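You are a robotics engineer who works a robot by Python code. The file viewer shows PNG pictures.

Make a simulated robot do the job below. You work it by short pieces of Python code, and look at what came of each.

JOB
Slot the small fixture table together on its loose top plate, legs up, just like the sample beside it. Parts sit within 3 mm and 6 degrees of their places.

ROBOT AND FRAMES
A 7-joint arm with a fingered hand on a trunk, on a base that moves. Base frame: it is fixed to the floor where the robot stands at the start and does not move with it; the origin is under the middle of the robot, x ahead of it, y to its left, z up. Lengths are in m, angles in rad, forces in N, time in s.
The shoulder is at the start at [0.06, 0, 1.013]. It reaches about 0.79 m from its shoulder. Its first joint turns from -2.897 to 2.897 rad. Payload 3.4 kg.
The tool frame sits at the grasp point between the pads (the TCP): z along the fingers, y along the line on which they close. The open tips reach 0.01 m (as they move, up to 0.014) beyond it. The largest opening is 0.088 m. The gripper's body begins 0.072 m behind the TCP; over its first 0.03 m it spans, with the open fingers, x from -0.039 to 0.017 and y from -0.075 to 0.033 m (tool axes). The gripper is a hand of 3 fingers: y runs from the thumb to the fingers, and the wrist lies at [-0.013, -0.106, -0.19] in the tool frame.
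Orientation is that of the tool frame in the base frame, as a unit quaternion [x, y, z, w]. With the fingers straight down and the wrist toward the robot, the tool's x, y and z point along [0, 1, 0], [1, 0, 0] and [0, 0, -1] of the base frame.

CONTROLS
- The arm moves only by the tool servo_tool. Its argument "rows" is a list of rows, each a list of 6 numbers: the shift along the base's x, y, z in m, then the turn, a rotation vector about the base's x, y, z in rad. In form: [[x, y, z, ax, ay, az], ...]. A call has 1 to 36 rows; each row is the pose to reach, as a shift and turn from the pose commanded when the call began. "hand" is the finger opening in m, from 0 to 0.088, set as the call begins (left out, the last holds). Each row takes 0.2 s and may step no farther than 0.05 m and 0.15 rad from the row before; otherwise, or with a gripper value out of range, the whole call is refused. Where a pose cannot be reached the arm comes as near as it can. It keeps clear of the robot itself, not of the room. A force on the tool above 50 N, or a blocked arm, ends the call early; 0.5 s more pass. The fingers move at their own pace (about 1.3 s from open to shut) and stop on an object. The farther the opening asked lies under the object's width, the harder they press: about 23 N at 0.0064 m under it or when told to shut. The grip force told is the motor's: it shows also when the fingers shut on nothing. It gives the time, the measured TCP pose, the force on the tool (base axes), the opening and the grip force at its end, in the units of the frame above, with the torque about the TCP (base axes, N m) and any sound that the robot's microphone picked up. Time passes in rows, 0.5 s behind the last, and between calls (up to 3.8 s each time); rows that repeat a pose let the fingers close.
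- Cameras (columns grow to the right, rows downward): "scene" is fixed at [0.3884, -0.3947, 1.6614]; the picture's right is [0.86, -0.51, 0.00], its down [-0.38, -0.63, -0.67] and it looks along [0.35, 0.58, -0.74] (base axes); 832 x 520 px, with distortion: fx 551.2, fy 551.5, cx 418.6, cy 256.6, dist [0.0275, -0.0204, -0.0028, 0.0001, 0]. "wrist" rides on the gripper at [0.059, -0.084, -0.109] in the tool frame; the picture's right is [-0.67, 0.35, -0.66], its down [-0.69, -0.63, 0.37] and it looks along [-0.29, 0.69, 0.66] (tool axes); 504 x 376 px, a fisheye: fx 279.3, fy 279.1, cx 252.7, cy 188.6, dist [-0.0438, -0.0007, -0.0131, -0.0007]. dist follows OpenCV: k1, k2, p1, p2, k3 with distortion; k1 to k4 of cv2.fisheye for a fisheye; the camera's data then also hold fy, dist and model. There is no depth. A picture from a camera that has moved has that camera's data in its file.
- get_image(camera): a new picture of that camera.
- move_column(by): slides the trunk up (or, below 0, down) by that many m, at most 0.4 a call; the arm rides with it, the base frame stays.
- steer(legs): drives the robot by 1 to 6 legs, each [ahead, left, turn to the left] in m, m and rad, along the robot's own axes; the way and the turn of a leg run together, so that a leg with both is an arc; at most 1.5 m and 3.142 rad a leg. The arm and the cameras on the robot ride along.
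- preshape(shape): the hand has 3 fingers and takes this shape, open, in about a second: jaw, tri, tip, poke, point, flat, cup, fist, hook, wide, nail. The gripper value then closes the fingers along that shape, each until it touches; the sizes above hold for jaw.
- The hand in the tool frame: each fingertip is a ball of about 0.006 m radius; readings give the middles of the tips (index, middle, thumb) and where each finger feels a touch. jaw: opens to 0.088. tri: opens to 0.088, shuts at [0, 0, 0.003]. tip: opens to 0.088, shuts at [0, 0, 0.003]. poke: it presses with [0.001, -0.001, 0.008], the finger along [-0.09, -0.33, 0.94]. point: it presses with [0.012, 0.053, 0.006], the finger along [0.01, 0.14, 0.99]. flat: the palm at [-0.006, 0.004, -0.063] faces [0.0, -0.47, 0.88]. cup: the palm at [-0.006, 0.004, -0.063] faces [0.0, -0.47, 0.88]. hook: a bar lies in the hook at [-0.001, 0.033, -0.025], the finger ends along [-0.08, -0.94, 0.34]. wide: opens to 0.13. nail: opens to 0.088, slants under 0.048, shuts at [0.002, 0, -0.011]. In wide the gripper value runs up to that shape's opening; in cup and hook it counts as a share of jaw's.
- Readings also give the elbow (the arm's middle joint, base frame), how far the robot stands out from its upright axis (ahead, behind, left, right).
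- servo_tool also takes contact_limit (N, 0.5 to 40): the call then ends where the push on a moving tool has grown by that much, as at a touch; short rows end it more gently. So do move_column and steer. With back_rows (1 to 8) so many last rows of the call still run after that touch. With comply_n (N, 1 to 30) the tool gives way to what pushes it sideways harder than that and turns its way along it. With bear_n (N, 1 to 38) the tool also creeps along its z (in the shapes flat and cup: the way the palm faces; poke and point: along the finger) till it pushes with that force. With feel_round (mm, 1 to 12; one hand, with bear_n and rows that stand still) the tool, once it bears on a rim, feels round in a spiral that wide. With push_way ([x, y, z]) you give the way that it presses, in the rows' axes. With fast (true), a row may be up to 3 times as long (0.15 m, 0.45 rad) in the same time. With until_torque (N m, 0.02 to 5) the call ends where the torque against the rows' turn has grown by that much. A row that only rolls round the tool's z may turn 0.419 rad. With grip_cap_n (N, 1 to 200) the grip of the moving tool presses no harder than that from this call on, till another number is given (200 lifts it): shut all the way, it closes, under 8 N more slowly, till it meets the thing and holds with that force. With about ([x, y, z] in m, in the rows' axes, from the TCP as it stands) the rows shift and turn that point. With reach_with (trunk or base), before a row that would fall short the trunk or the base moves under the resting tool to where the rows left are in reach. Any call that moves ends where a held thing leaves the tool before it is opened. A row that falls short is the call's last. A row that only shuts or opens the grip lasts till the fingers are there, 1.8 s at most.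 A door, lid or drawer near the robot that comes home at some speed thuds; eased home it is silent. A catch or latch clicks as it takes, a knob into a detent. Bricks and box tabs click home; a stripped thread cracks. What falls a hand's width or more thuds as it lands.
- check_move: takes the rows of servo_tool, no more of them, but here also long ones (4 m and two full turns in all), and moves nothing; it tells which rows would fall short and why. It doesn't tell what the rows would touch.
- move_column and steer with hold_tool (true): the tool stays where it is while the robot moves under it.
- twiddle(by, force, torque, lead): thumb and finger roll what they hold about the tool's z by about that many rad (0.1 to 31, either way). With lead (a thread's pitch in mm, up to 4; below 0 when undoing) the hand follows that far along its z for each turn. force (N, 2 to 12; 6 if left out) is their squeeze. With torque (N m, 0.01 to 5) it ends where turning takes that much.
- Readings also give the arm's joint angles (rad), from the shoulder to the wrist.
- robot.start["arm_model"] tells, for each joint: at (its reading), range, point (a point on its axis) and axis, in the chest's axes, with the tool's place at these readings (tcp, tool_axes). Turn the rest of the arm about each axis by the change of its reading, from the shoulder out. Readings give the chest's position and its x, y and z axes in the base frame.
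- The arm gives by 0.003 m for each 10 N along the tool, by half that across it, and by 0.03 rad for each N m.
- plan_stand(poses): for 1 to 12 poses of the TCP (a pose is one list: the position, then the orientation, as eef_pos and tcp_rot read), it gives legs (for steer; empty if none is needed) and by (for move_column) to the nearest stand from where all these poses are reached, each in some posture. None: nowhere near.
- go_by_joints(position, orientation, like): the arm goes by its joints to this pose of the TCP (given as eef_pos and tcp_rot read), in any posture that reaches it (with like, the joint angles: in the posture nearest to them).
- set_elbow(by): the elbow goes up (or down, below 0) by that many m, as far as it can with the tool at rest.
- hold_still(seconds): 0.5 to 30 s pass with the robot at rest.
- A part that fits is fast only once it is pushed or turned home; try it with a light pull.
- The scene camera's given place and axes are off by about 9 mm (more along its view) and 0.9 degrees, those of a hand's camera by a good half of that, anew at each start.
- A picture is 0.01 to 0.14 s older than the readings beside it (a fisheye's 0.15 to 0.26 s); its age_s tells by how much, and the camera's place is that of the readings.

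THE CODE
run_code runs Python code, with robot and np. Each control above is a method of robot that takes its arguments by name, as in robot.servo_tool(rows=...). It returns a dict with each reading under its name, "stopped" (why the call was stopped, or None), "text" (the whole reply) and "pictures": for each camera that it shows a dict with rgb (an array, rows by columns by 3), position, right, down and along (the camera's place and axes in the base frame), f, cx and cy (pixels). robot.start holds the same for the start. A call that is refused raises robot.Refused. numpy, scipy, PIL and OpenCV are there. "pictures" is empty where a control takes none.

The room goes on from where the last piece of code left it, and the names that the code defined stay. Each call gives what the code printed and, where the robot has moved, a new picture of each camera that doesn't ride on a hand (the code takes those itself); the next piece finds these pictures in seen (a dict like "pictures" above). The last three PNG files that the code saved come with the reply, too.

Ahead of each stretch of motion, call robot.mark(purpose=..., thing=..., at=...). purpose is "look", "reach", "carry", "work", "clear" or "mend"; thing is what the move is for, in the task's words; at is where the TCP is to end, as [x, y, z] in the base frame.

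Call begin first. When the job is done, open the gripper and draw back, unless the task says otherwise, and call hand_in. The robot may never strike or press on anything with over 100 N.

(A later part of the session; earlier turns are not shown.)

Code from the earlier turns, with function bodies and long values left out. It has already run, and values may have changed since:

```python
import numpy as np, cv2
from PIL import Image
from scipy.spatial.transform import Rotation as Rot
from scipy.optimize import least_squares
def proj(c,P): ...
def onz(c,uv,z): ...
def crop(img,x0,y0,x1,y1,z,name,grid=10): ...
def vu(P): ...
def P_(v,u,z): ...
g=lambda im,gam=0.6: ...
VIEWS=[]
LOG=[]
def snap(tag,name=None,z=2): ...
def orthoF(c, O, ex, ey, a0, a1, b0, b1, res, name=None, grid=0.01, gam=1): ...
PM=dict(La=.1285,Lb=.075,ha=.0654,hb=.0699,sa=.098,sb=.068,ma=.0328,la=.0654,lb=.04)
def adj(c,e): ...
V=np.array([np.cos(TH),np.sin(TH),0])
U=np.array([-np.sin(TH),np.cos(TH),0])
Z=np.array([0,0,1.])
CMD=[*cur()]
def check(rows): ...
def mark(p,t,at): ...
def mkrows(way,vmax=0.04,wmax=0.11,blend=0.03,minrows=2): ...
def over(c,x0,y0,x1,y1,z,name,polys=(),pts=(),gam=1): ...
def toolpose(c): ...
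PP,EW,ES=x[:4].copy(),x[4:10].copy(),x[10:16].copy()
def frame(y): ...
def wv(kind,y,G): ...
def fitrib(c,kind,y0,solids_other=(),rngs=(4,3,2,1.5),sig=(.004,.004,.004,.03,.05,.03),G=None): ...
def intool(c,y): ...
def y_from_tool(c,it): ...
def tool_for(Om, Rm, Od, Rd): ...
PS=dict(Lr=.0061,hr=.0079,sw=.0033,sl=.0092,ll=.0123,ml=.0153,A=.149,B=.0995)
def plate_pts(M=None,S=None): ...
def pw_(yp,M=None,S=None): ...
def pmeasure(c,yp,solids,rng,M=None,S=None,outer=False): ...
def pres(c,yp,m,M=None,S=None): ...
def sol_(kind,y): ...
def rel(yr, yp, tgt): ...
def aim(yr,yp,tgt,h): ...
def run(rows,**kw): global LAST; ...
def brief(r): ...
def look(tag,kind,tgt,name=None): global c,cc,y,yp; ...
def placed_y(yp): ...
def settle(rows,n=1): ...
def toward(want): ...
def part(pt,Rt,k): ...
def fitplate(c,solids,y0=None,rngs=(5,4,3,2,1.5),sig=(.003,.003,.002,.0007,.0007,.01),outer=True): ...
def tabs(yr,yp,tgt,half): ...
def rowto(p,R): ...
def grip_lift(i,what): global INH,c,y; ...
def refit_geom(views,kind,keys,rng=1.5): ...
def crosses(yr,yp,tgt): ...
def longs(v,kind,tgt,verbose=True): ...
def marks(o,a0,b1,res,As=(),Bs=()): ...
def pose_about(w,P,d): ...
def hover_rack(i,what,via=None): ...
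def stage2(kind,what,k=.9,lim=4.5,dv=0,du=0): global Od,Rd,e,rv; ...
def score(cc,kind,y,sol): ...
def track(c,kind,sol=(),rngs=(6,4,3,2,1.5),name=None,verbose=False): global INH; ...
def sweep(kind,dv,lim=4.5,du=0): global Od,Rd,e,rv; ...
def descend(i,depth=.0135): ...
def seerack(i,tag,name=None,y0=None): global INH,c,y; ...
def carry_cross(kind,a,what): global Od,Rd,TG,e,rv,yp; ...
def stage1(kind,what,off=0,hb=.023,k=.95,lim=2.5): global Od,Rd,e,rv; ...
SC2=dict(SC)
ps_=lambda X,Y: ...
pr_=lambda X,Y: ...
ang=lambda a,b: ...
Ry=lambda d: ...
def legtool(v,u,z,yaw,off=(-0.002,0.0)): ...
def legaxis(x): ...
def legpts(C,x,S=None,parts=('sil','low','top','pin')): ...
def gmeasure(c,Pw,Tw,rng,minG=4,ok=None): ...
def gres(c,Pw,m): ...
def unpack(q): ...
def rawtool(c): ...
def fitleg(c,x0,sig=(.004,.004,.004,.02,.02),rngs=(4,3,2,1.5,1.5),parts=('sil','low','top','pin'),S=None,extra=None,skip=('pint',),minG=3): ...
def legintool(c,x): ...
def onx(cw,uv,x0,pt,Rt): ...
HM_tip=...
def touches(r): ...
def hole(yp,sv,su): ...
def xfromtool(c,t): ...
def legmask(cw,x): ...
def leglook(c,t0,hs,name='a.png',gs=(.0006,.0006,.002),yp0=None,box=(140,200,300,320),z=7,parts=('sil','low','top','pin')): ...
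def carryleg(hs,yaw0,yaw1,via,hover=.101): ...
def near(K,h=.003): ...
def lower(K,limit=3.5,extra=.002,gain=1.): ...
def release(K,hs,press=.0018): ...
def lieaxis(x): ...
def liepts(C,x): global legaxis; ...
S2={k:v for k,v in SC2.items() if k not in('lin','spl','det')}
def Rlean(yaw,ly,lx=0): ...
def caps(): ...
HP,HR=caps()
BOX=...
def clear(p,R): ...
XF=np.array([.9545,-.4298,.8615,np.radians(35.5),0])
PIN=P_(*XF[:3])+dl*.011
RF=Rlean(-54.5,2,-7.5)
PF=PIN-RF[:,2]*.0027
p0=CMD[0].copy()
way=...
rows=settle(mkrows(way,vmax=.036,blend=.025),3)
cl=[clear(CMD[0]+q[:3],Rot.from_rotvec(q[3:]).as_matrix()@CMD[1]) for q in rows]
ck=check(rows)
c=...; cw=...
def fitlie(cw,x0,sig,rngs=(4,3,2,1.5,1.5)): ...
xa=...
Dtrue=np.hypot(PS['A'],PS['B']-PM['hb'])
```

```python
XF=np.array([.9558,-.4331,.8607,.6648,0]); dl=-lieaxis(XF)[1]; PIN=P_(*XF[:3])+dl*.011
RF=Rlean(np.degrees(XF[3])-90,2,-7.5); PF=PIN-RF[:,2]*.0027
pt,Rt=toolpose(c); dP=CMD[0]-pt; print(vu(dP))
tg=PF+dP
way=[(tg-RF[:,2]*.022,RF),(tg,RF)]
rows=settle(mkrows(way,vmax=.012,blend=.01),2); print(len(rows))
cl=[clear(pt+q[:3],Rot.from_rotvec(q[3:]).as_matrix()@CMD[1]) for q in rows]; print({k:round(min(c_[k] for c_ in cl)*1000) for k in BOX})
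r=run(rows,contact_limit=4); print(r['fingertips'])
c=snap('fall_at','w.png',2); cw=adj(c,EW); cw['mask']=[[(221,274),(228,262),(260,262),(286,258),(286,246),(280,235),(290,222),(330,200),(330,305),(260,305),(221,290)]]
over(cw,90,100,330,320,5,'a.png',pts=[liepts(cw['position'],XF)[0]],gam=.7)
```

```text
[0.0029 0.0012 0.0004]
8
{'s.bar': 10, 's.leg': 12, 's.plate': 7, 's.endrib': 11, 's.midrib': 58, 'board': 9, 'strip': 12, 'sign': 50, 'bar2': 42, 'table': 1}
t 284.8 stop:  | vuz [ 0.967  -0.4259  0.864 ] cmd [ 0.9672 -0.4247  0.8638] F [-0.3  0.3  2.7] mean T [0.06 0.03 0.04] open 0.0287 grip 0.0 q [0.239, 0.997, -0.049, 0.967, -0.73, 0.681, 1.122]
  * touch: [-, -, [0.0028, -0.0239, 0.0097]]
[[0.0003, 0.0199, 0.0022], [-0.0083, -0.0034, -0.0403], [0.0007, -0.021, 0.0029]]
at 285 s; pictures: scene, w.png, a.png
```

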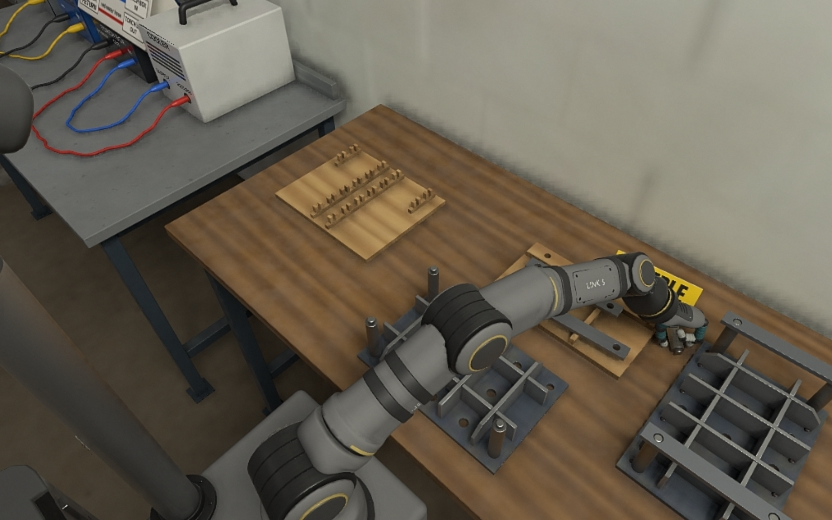

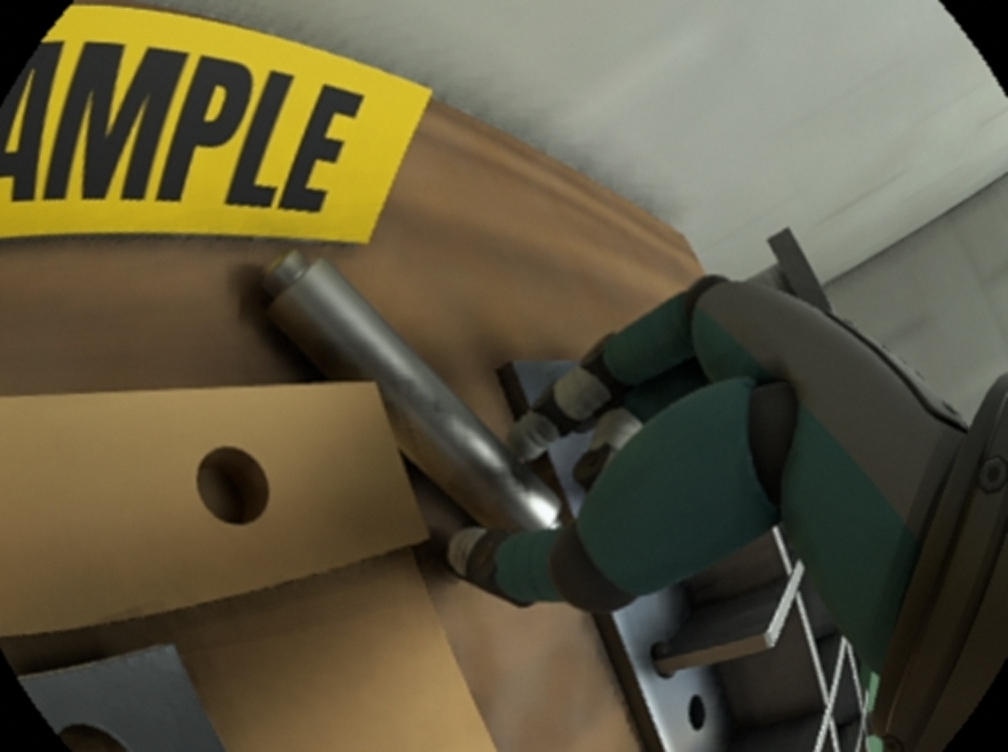

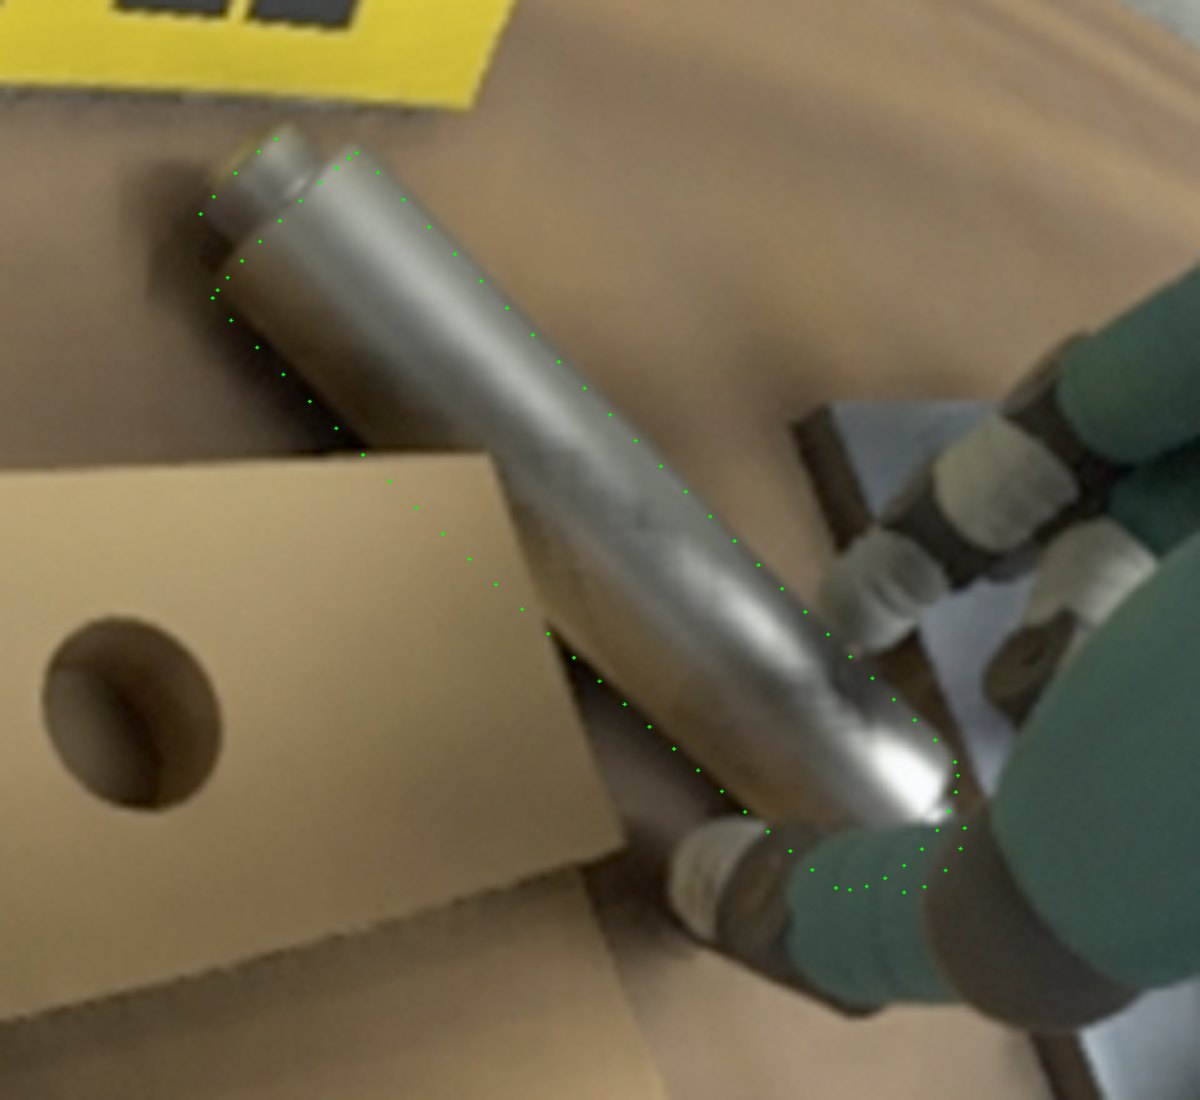

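```python
cw['mask']=cw['mask']+[[(60,192),(188,188),(200,222),(216,270),(60,310)]]
x,sd,m,med=fitlie(cw,XF,(.004,.004,.001,.05,.003)); print(np.round(x,4),len(m['idx']),round(med,2))
pt,Rt=toolpose(c); print('top shoulder in tool',np.round(Rt.T@(P_(*x[:3])-pt),4),'dir',np.round(Rt.T@-lieaxis(x)[1],3))
r=run([[0,0,.0005,0,0,0]]*2,hand=0,grip_cap_n=10); print(r['fingertips'])
c=snap('fall_grip','w.png',2); cw=adj(c,EW); cw['mask']=HM_tip+[[(60,192),(188,188),(200,222),(216,270),(60,310)]]
x,sd,m,med=fitlie(cw,x,(.004,.004,.001,.05,.01)); print(np.round(x,4),len(m['idx']),round(med,2))
pt,Rt=toolpose(c); print('top shoulder in tool',np.round(Rt.T@(P_(*x[:3])-pt),4),'dir',np.round(Rt.T@-lieaxis(x)[1],3))
over(cw,90,100,330,320,5,'a.png',pts=[liepts(cw['position'],x)[0]],gam=.7)
```

```text
[ 0.9577 -0.4341  0.8596  0.6648 -0.002 ] 57 0.32
top shoulder in tool [-0.0128 -0.0003  0.0039] dir [ 0.999  0.002 -0.032]
t 286.2 stop:  | vuz [ 0.9663 -0.4247  0.8621] cmd [ 0.9672 -0.4247  0.8643] F [-0.3  0.2  0.2]  T [0.   0.01 0.02] open 0.0158 grip 9.8 q [0.237, 0.997, -0.051, 0.97, -0.731, 0.681, 1.126]
  * touch: [[-0.0003, 0.0101, 0.0038], -, [-0.0001, -0.0102, 0.003]]
[[-0.0007, 0.013, 0.0026], [-0.0072, -0.0034, -0.0437], [0.0004, -0.0142, 0.0015]]
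[ 0.9555 -0.4325  0.8599  0.6561  0.0045] 54 0.16
top shoulder in tool [-0.0127 -0.0012  0.0021] dir [ 0.999  0.01  -0.038]
at 286 s; pictures: scene, w.png, a.png
```

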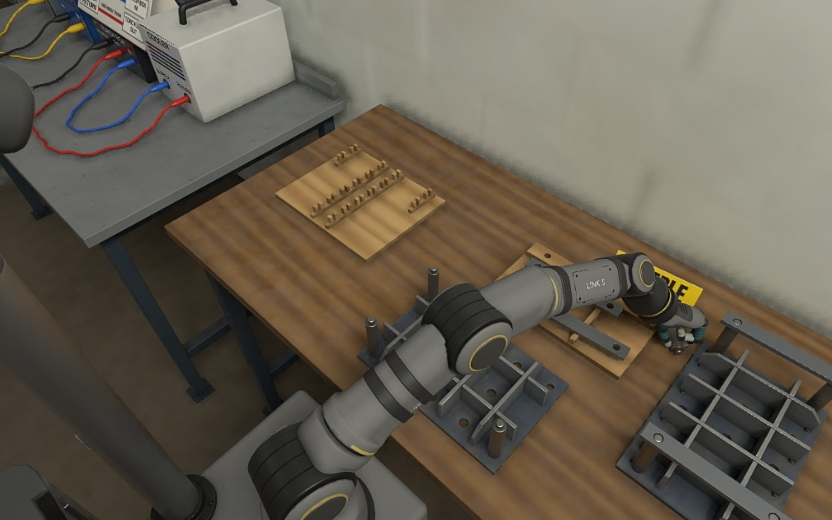

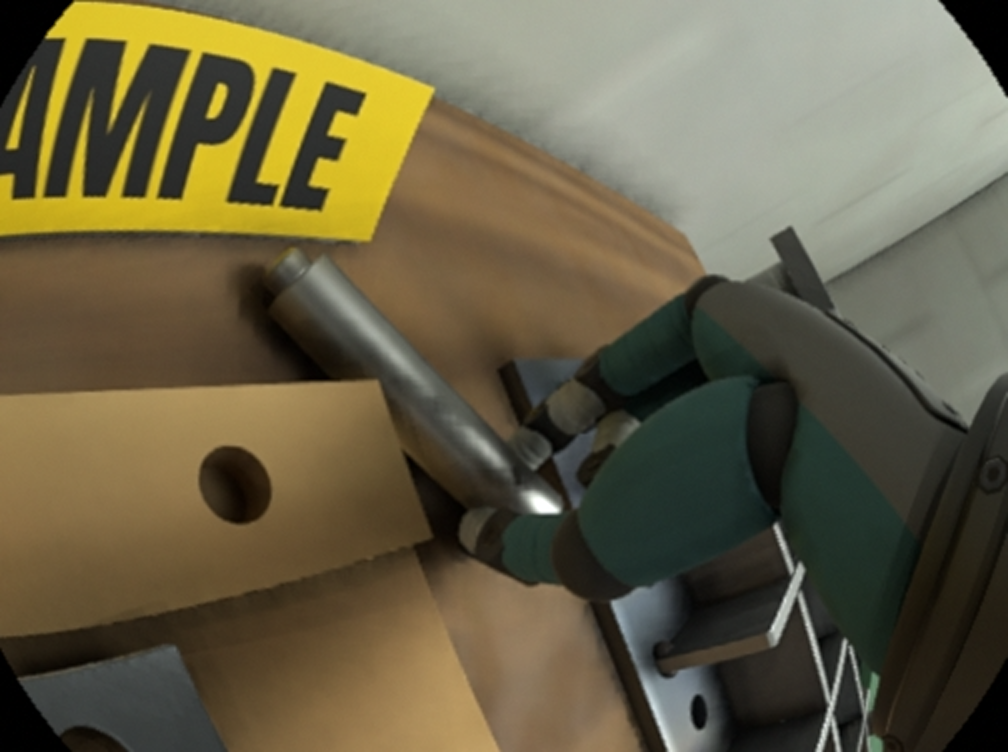

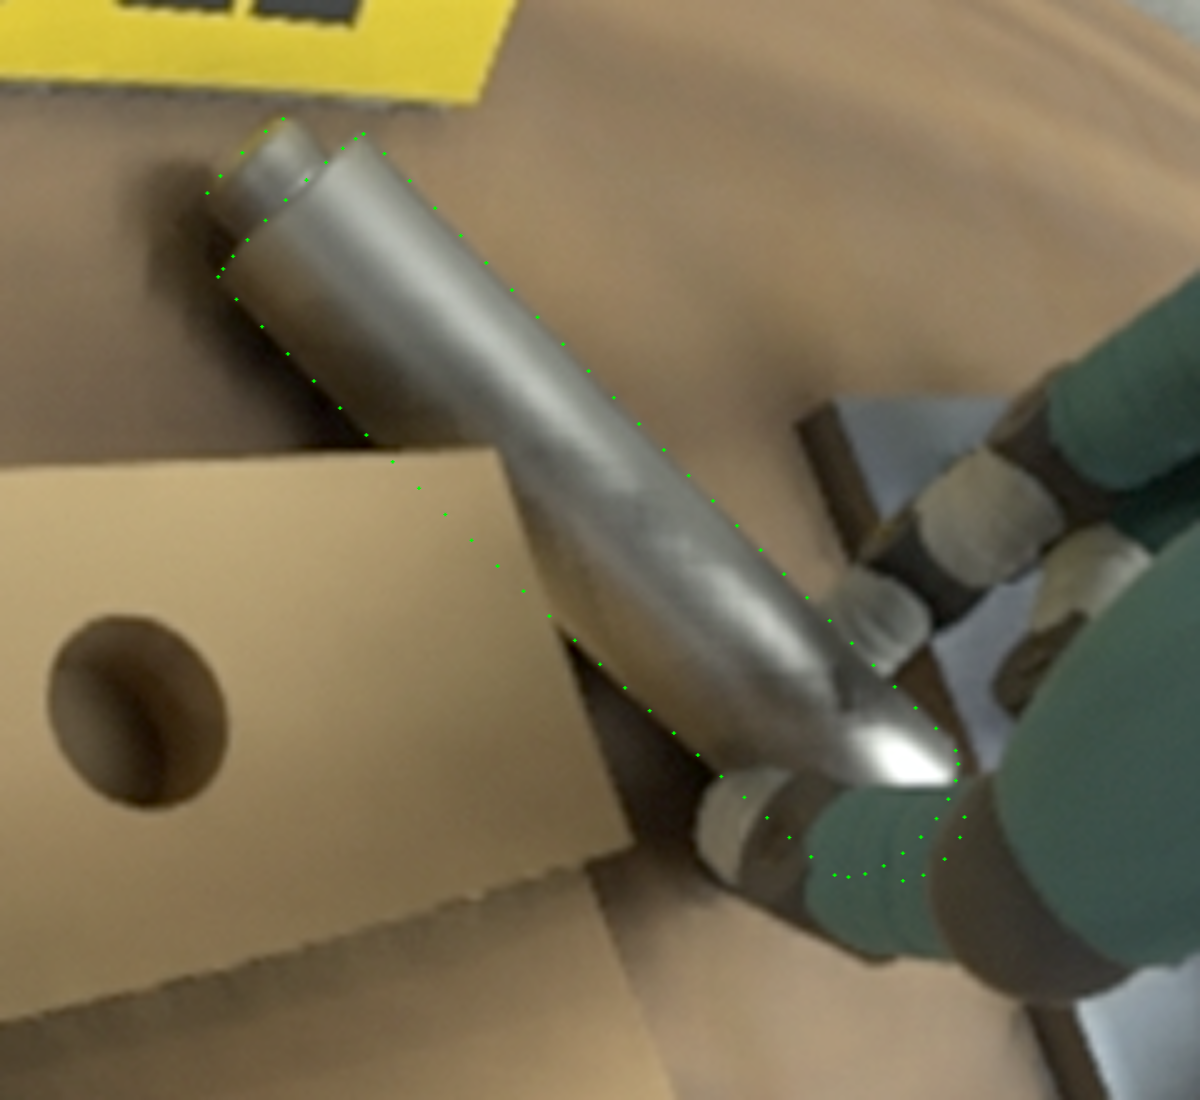

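```python
yawF=np.degrees(XF[3])-90; p0=CMD[0].copy(); upF=-Rlean(yawF,0,-7.5)[:,2]; pt,Rt=toolpose(c)
arc=[(0,.0015,2),(0,.004,2),(.0005,.009,2),(.0015,.016,2),(.004,.025,1),(.007,.035,0),(.012,.045,-2),(.018,.054,-4),(.025,.062,-6),(.033,.069,-8),(.041,.074,-10),(.049,.079,-12),(.055,.084,-13),(.057,.090,-14),(.057,.098,-14),(.056,.108,-14)]
rows=np.array([rowto(p0+dl*s+upF*h,Rlean(yawF,ly,-7.5)) for s,h,ly in arc])
cl=[clear(pt+q[:3],Rot.from_rotvec(q[3:]).as_matrix()@CMD[1]) for q in rows]; print({k:round(min(c_[k] for c_ in cl)*1000) for k in BOX}); print([round(c_['s.bar']*1000) for c_ in cl])
ck=check(rows)
```

```text
{'s.bar': 9, 's.leg': 12, 's.plate': 8, 's.endrib': 12, 's.midrib': 59, 'board': 8, 'strip': 11, 'sign': 39, 'bar2': 43, 'table': 1}
[9, 9, 10, 11, 11, 12, 14, 17, 21, 26, 31, 36, 41, 44, 47, 52]
check: every row is in reach | fingertips at the last pose, as now bent (base frame): [[1.076, -0.11, 0.969], [1.048, -0.111, 1.01], [1.055, -0.093, 0.966]]
at 286 s; pictures: scene
```

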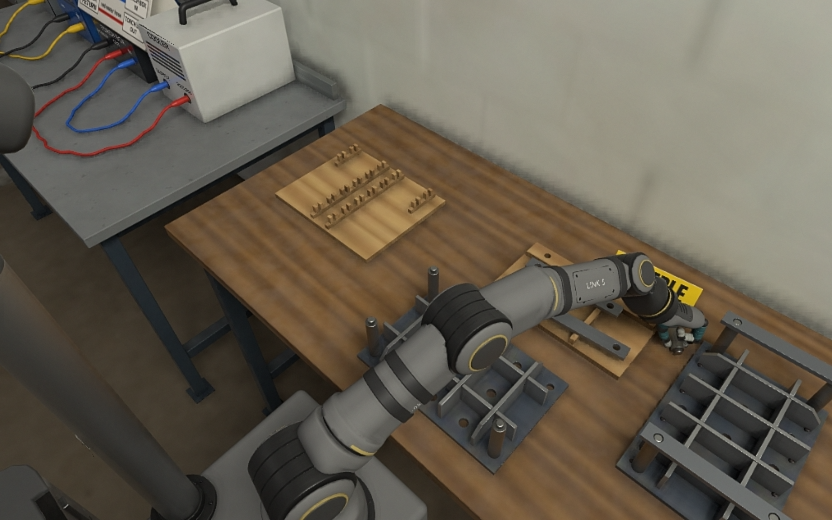

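```python
arc=[(0,.0015,2),(0,.004,2),(.0005,.009,2),(.002,.016,2),(.005,.025,1),(.010,.035,0),(.016,.044,-2),(.023,.052,-4),(.030,.059,-6),(.038,.0645,-8),(.046,.0685,-10),(.053,.0715,-12),(.058,.074,-13),(.060,.078,-14),(.060,.085,-14),(.060,.095,-14),(.059,.107,-14)]
rows=settle(np.array([rowto(p0+dl*s+upF*h,Rlean(yawF,ly,-7.5)) for s,h,ly in arc]),1)
ck=check(rows)
if 'every row is in reach' in ck['text']:
    mark('mend','fallen leg',CMD[0]+rows[-1,:3])
    r=run(rows); print(r['fingertips'])
    c=snap('fall_up','w.png',2)
```

```text
check: every row is in reach | fingertips at the last pose, as now bent (base frame): [[1.078, -0.108, 0.968], [1.05, -0.109, 1.009], [1.057, -0.091, 0.965]]
t 289.9 stop: stopped in row 16: the held thing left the tool; the commanded pose is | vuz [ 1.0072 -0.379   0.9433] cmd [ 1.008  -0.3795  0.9434] F [ 0.9 -1.1  0.4]  T [-0.04 -0.03  0.04] open 0.001 grip 1.0 q [0.257, 0.901, 0.049, 0.902, -0.588, 0.667, 1.127]
[[0.0012, 0.0068, 0.0041], [-0.0075, -0.0027, -0.0404], [0.0005, -0.0085, 0.0025]]
at 290 s; pictures: scene, w.png
```

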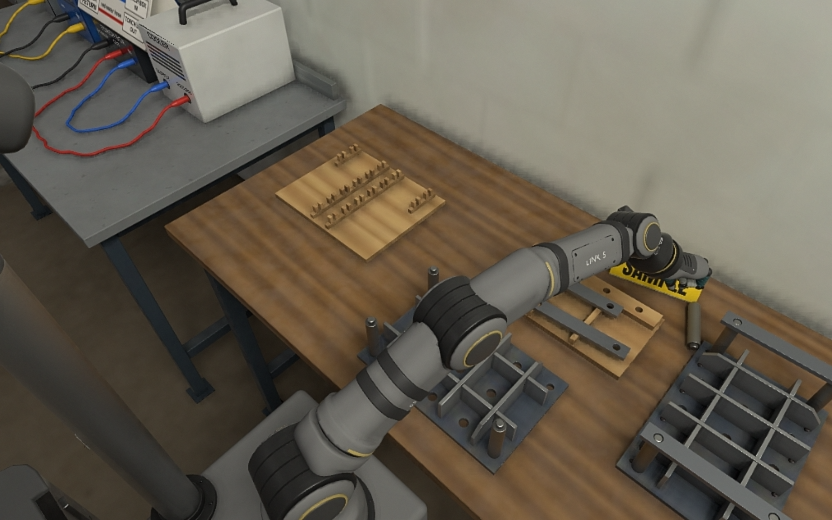

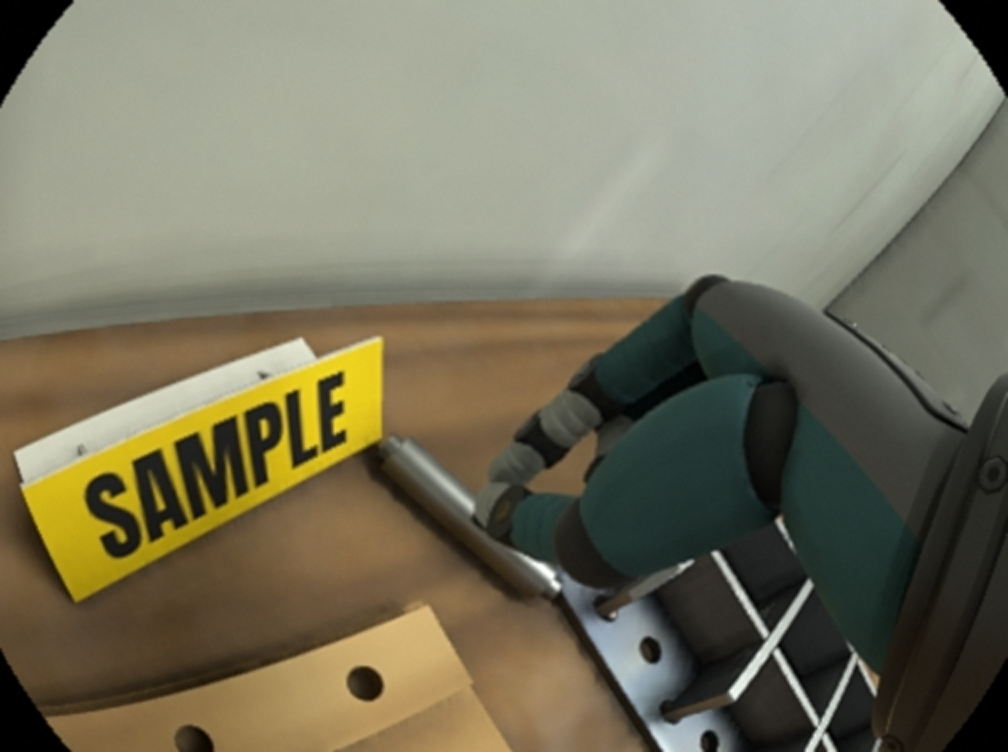

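```python
r=robot.hold_still(seconds=2.0); LAST=r; print(r['text'])
CMD[0]=np.array(r['eef_pos']); CMD[1]=Rot.from_quat(r['tcp_rot']).as_matrix()
c=snap('fallen3','w.png',2)
csn=robot.get_image(camera='scene')['pictures']['scene']
S3={k:v for k,v in SC2.items() if k not in('lin','spl','det')}; S3['rgb']=csn['rgb']
a=orthoF(S2,P_(0,0,.8612),-U,V,.24,.54,.84,1.12,.0004,None,gam=.8); b=orthoF(S3,P_(0,0,.8612),-U,V,.24,.54,.84,1.12,.0004,None,gam=.8)
Image.fromarray(np.concatenate([a,b],1)).save('a.png')
print(LOG[-1]['text'][-300:])
```

```text
time: 291.9
eef_pos: [1.0712, -0.101, 0.9431]
tcp_rot: [0.889, 0.437, 0.138, 0.002]
force: [0.5, 0.7, 1.0]
mean force: [-0.12, 0.01, 0.09]
wrist_torque: [0.04, -0.02, 0.0]
opening: 0.0
grasp_force: 10.4
shape: tip
fingertips: [[0.0015, 0.0026, 0.0032], [-0.007, -0.0026, -0.0493], [-0.0012, -0.0037, 0.0024]]
joint angles: [0.257, 0.901, 0.049, 0.902, -0.588, 0.667, 1.127]
elbow: [0.6241, -0.0859, 1.1458]
trunk travel left (down, up): [-0.486, 0.104]
robot x, y, heading: [0.3398, -0.1092, 0.289]
stands out: [0.717, 0.275, 0.279, 0.275]
chest position: [0.3418, -0.1109, 1.0122]
chest axes: [[0.9601, 0.2796, -0.0001], [-0.2796, 0.9601, -0.0003], [0.0001, 0.0003, 1.0]]
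, heading: [0.3398, -0.1092, 0.289]
stands out: [0.72, 0.275, 0.279, 0.275]
chest position: [0.3419, -0.1109, 1.0122]
chest axes: [[0.9601, 0.2796, -0.0002], [-0.2796, 0.9601, -0.0003], [0.0001, 0.0003, 1.0]]
stopped in row 16: the held thing left the tool; the commanded pose is now the measured one
at 292 s; pictures: scene, w.png, a.png
```

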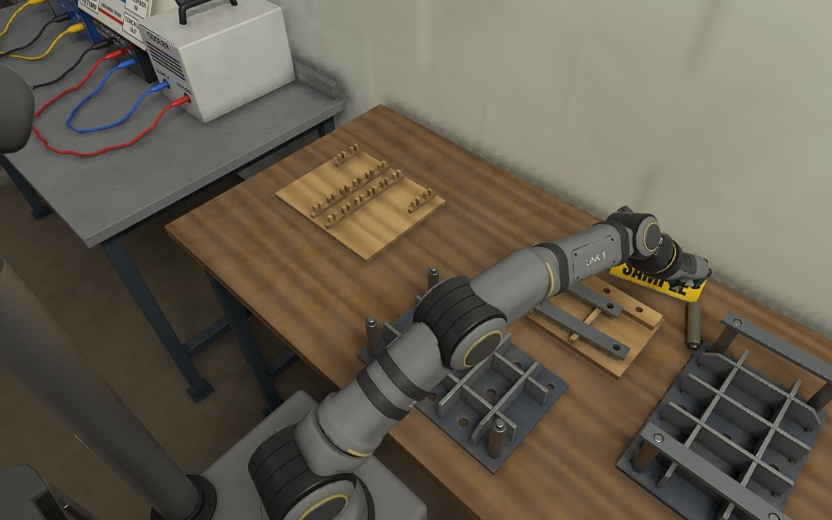

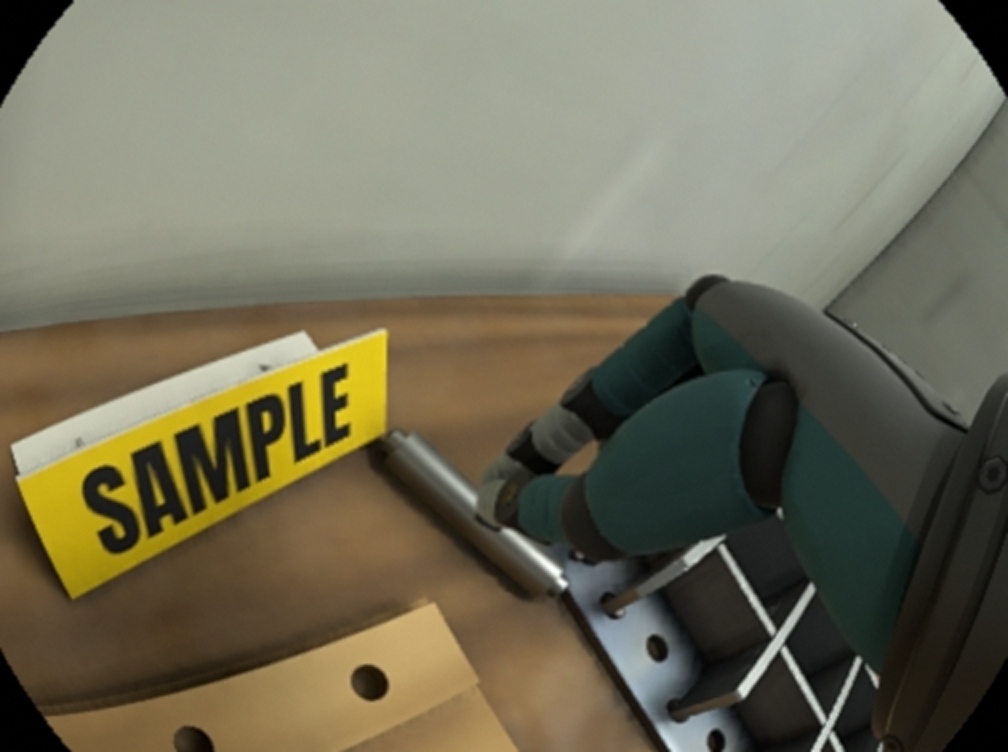

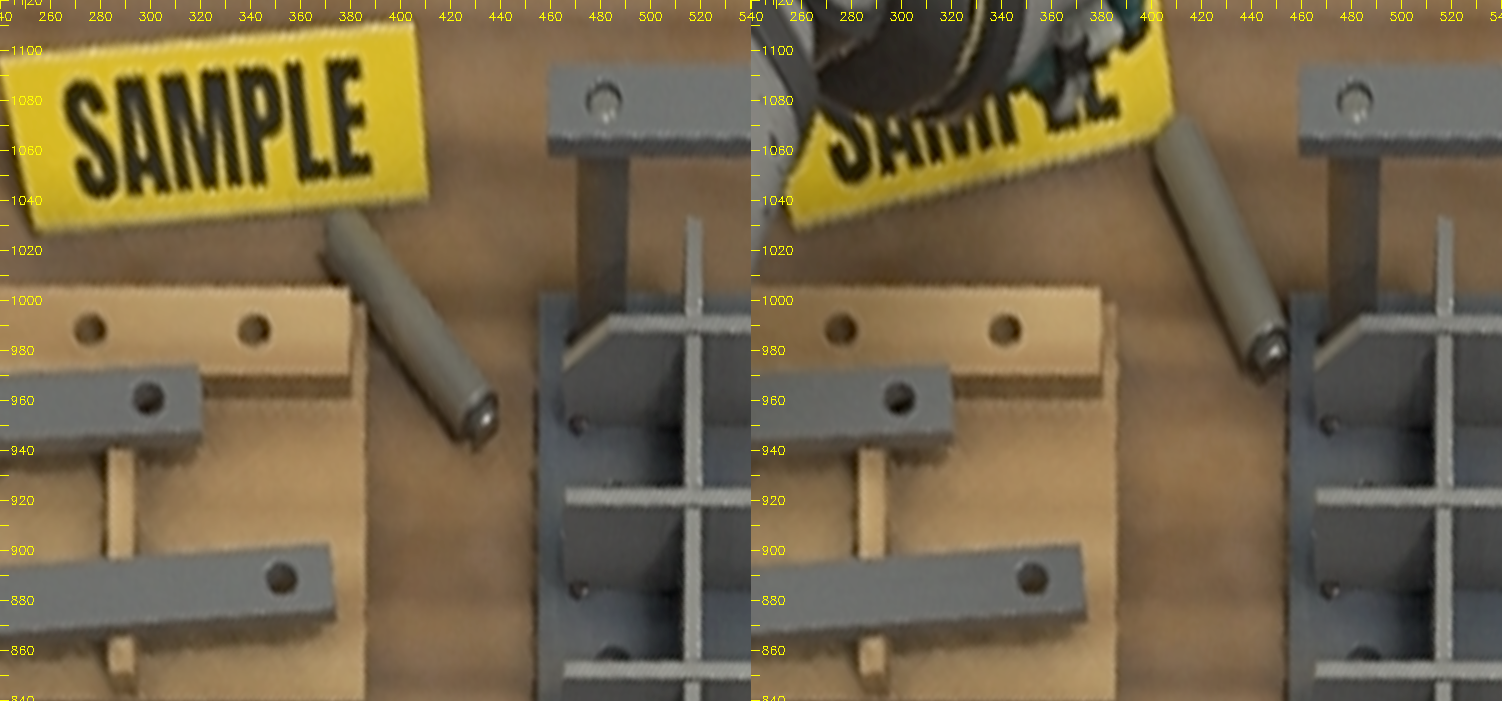

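```python
cw=adj(c,EW); cw['mask']=[[(236,250),(242,232),(256,215),(300,170),(330,200),(320,285),(283,283),(278,274),(250,270),(236,262)]]
x,sd,m,med=fitlie(cw,[.983,-.447,.8607,np.radians(25),0],(.005,.005,.0007,.08,.003),rngs=(5,4,3,2,1.5)); print(np.round(x,4),np.degrees(x[3]),len(m['idx']),round(med,2)); XF=x.copy()
over(cw,170,190,330,330,6,'a.png',pts=[liepts(cw['position'],x)[0]],gam=.7)
def drawhand(S,cv,box,z):
    pt,Rt=toolpose(cv); W=pt+HP@Rt.T; im=over(S,*box,z,None,gam=.8); uv=proj(S,W); D=np.linalg.norm(W-S['position'],axis=1)
    for q,d_,r_ in zip(uv,D,HR): cv2.circle(im,tuple(int(a) for a in (q-box[:2]+.5)*z),int(r_/d_*S['f']*z*1.08),(255,0,0),1,cv2.LINE_AA)
    return np.r_[over(S,*box,z,None,gam=.8),im]
vv=[v for v in VIEWS if v['tag']=='leg_open'][-1]
Image.fromarray(np.concatenate([drawhand(S2,vv,(365,195,465,295),6),drawhand(S3,c,(605,200,735,300),6)],1)).save('b.png')
# sign, at the start and now
Sa={k:v for k,v in SC2.items() if k not in('lin','spl','det')}; Sa['rgb']=robot.start['pictures']['scene']['rgb']
a=orthoF(Sa,P_(0,0,.853),-U,V,.20,.46,.98,1.16,.0004,None,gam=.8); b=orthoF(S3,P_(0,0,.853),-U,V,.20,.46,.98,1.16,.0004,None,gam=.8)
Image.fromarray(np.concatenate([a,b],1)).save('c.png')
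```

```text
[ 0.982  -0.4453  0.86    0.4139 -0.0004] 23.715251804923987 67 0.27
at 292 s; pictures: a.png, b.png, c.png
```

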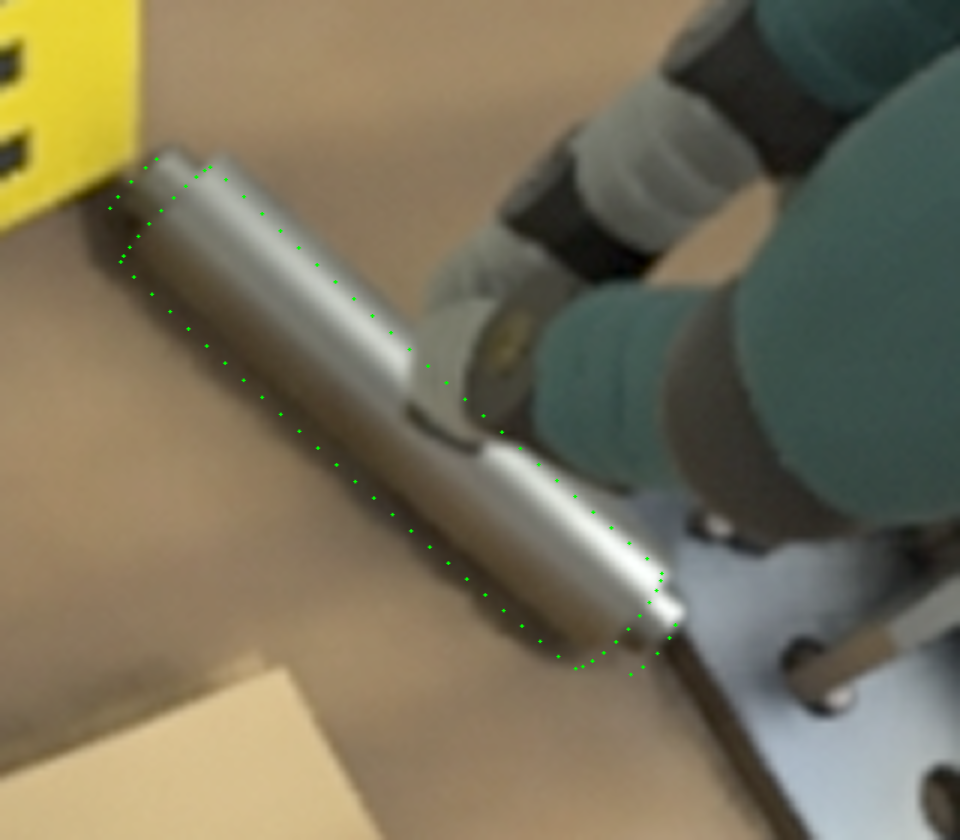

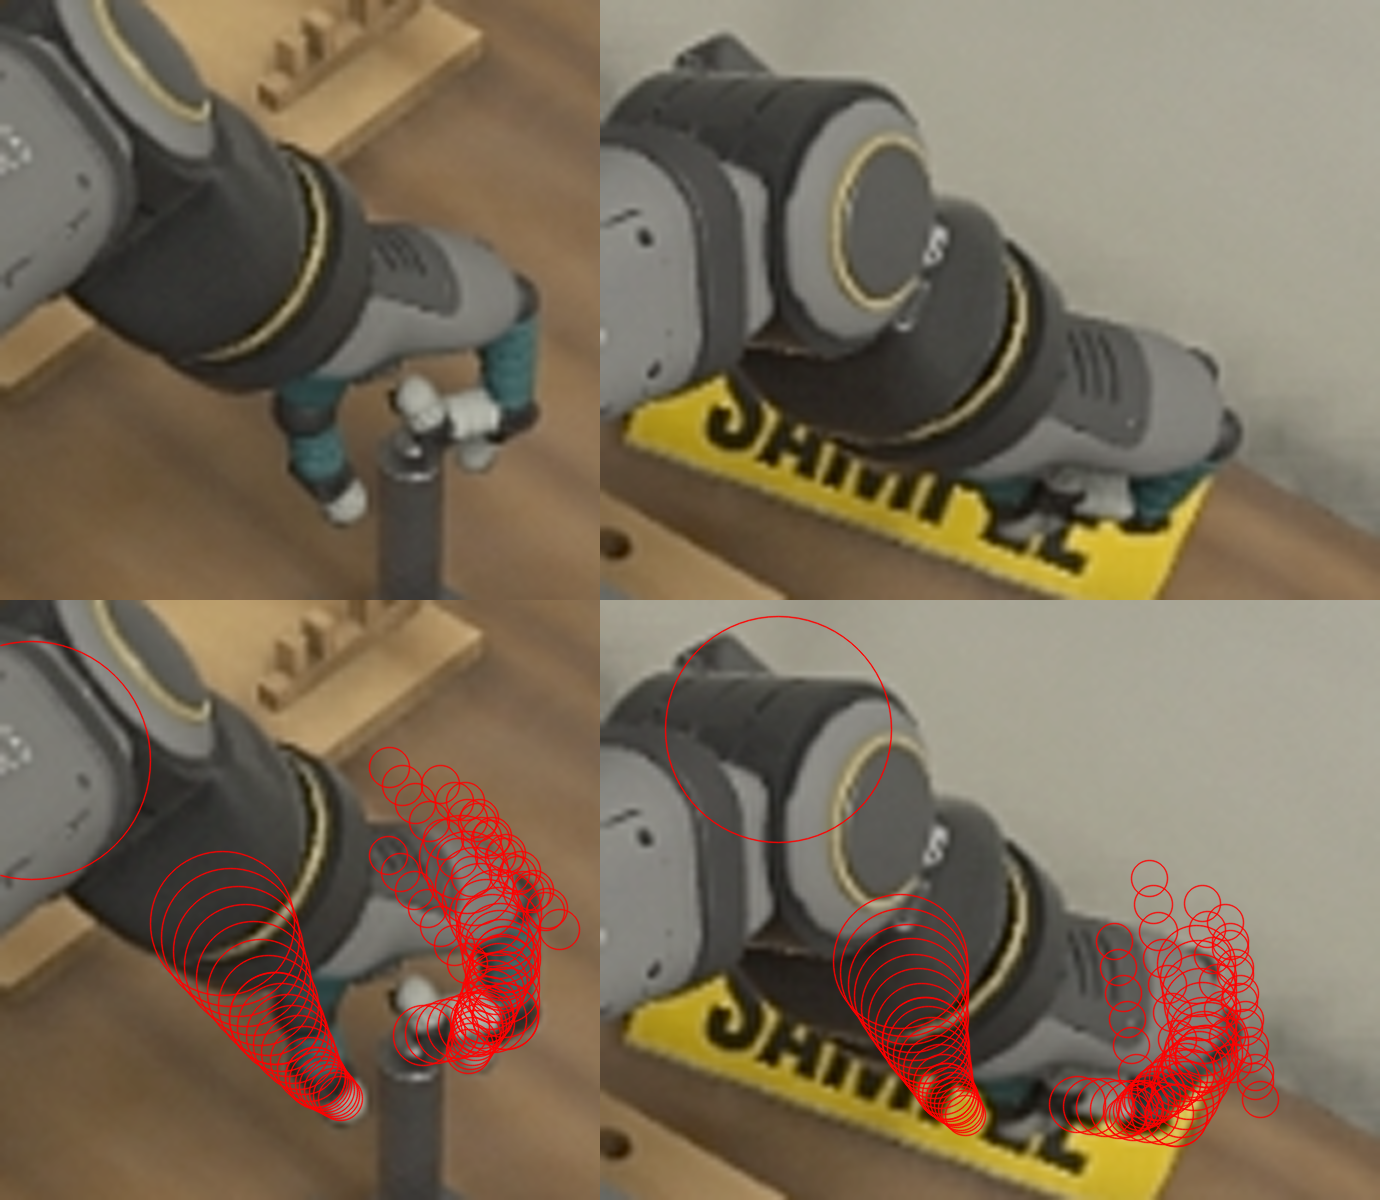

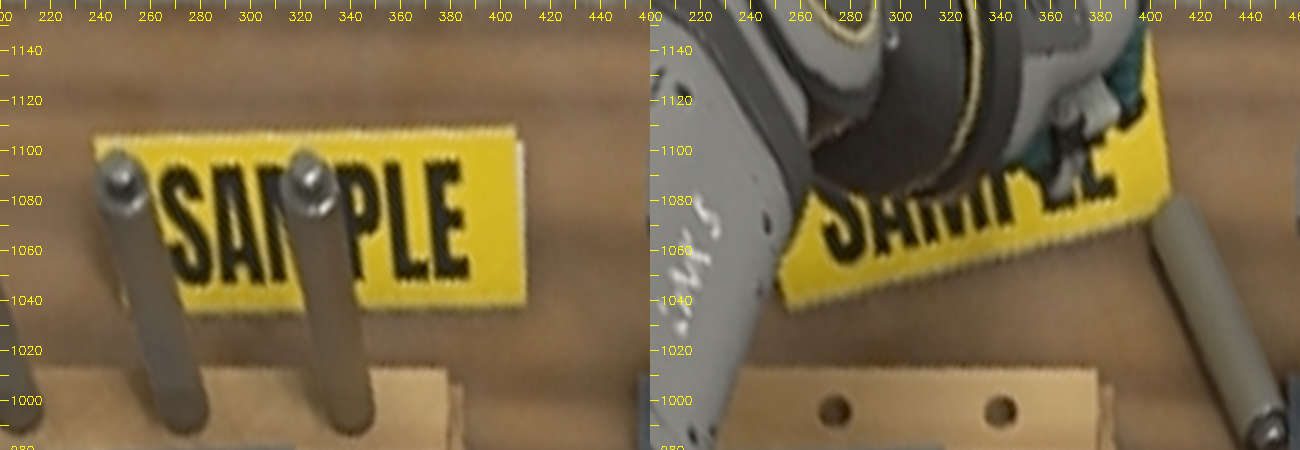

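```python
def caps():
    ch=[[((0,.020,.003),.007),((.002,.027,-.008),.008),((.005,.035,-.025),.009),((.008,.022,-.068),.011),((0,-.03,-.10),.017)],
        [((-.009,.001,-.023),.008),((-.012,.029,-.019),.009),((-.015,.024,-.066),.011),((-.018,.008,-.077),.015),((-.022,-.03,-.10),.018)],
        [((0,-.022,.003),.007),((.002,-.030,-.012),.008),((.002,-.038,-.040),.012),((.002,-.05,-.085),.018)],
        [((-.013,-.055,-.125),.042),((-.013,-.106,-.19),.055)]]
    P=[];r=[]
    for c_ in ch:
        for (a,ra),(b,rb) in zip(c_[:-1],c_[1:]):
            for t in np.linspace(0,1,8): P.append(np.array(a)*(1-t)+np.array(b)*t); r.append(ra*(1-t)+rb*t)
    P.append([.062,-.090,-.115]); r.append(.03)
    return np.array(P),np.array(r)
HP,HR=caps()
BOX['sign']=([1.07,-.411,.85],[1.13,-.38,.91]); BOX['sign2']=([1.05,-.38,.85],[1.13,-.32,.91]); BOX['sign3']=([1.036,-.32,.85],[1.11,-.25,.91]); BOX['table']=([.5,-1,.8],[1.25,1,.8513])
BOX['bar1']=([.92,-.326,.87],[.957,-.134,.885]); BOX['ribs']=([.585,-.33,.85],[.767,-.036,.902]); BOX['legFL']=([.74,-.063,.85],[.76,-.043,.956]); BOX['legNL']=([.591,-.063,.85],[.611,-.043,.956]); BOX['legNR']=([.591,-.321,.85],[.611,-.301,.956])
def Rlean2(yaw,ly,lx=0): return Ry(yaw)@Rot.from_rotvec([np.radians(lx),0,0]).as_matrix()@Rot.from_rotvec([0,-np.radians(ly),0]).as_matrix()
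XF=np.array([.9828,-.4468,.8607,np.radians(24.5),0]); dl=-lieaxis(XF)[1]; yawF=24.5-90
for s,ly,lx in((.042,-15,-6),(.042,-20,-6),(.042,-24,-6),(.042,-24,-3),(.036,-20,-6)):
    R=Rlean2(yawF,ly,lx); p=P_(*XF[:3])+dl*s-R[:,2]*.0027
    up=-Rlean2(yawF,-5,-12)[:,2]
    cl=[clear(p+up*h,R) for h in np.linspace(0,.07,15)]
    print(s,ly,lx,{k:round(min(c_[k] for c_ in cl)*1000) for k in BOX if min(c_[k] for c_ in cl)<.03})
    check([rowto(p+up*.06,R),rowto(p+up*.03,R),rowto(p,R)])
Image.fromarray(np.concatenate([drawhand(S2,vv,(365,195,465,295),6),drawhand(S3,c,(605,200,735,300),6)],1)).save('b.png')
```

```text
0.042 -15 -6 {'s.bar': -6, 's.leg': 2, 's.plate': 15, 'board': 12, 'strip': 11, 'table': 0}
check: every row is in reach | fingertips at the last pose, as now bent (base frame): [[1.101, -0.148, 0.861], [1.078, -0.154, 0.908], [1.094, -0.144, 0.86]]
0.042 -20 -6 {'s.bar': -8, 's.leg': -1, 's.plate': 13, 's.endrib': 26, 'board': 12, 'strip': 11, 'table': 0}
check: every row is in reach | fingertips at the last pose, as now bent (base frame): [[1.1, -0.148, 0.861], [1.075, -0.157, 0.906], [1.094, -0.144, 0.86]]
0.042 -24 -6 {'s.bar': -9, 's.leg': -3, 's.plate': 12, 's.endrib': 21, 'board': 12, 'strip': 11, 'table': 0}
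check: every row is in reach | fingertips at the last pose, as now bent (base frame): [[1.101, -0.148, 0.861], [1.073, -0.159, 0.904], [1.094, -0.144, 0.86]]
0.042 -24 -3 {'s.bar': -11, 's.leg': -6, 's.plate': 11, 's.endrib': 21, 'board': 13, 'strip': 13, 'table': 1}
check: every row is in reach | fingertips at the last pose, as now bent (base frame): [[1.1, -0.148, 0.861], [1.074, -0.16, 0.905], [1.094, -0.144, 0.86]]
0.036 -20 -6 {'s.bar': -11, 's.leg': -4, 's.plate': 11, 's.endrib': 23, 'board': 13, 'strip': 13, 'table': 0}
check: every row is in reach | fingertips at the last pose, as now bent (base frame): [[1.096, -0.152, 0.861], [1.07, -0.16, 0.906], [1.09, -0.148, 0.86]]
at 292 s; pictures: scene, b.png
```

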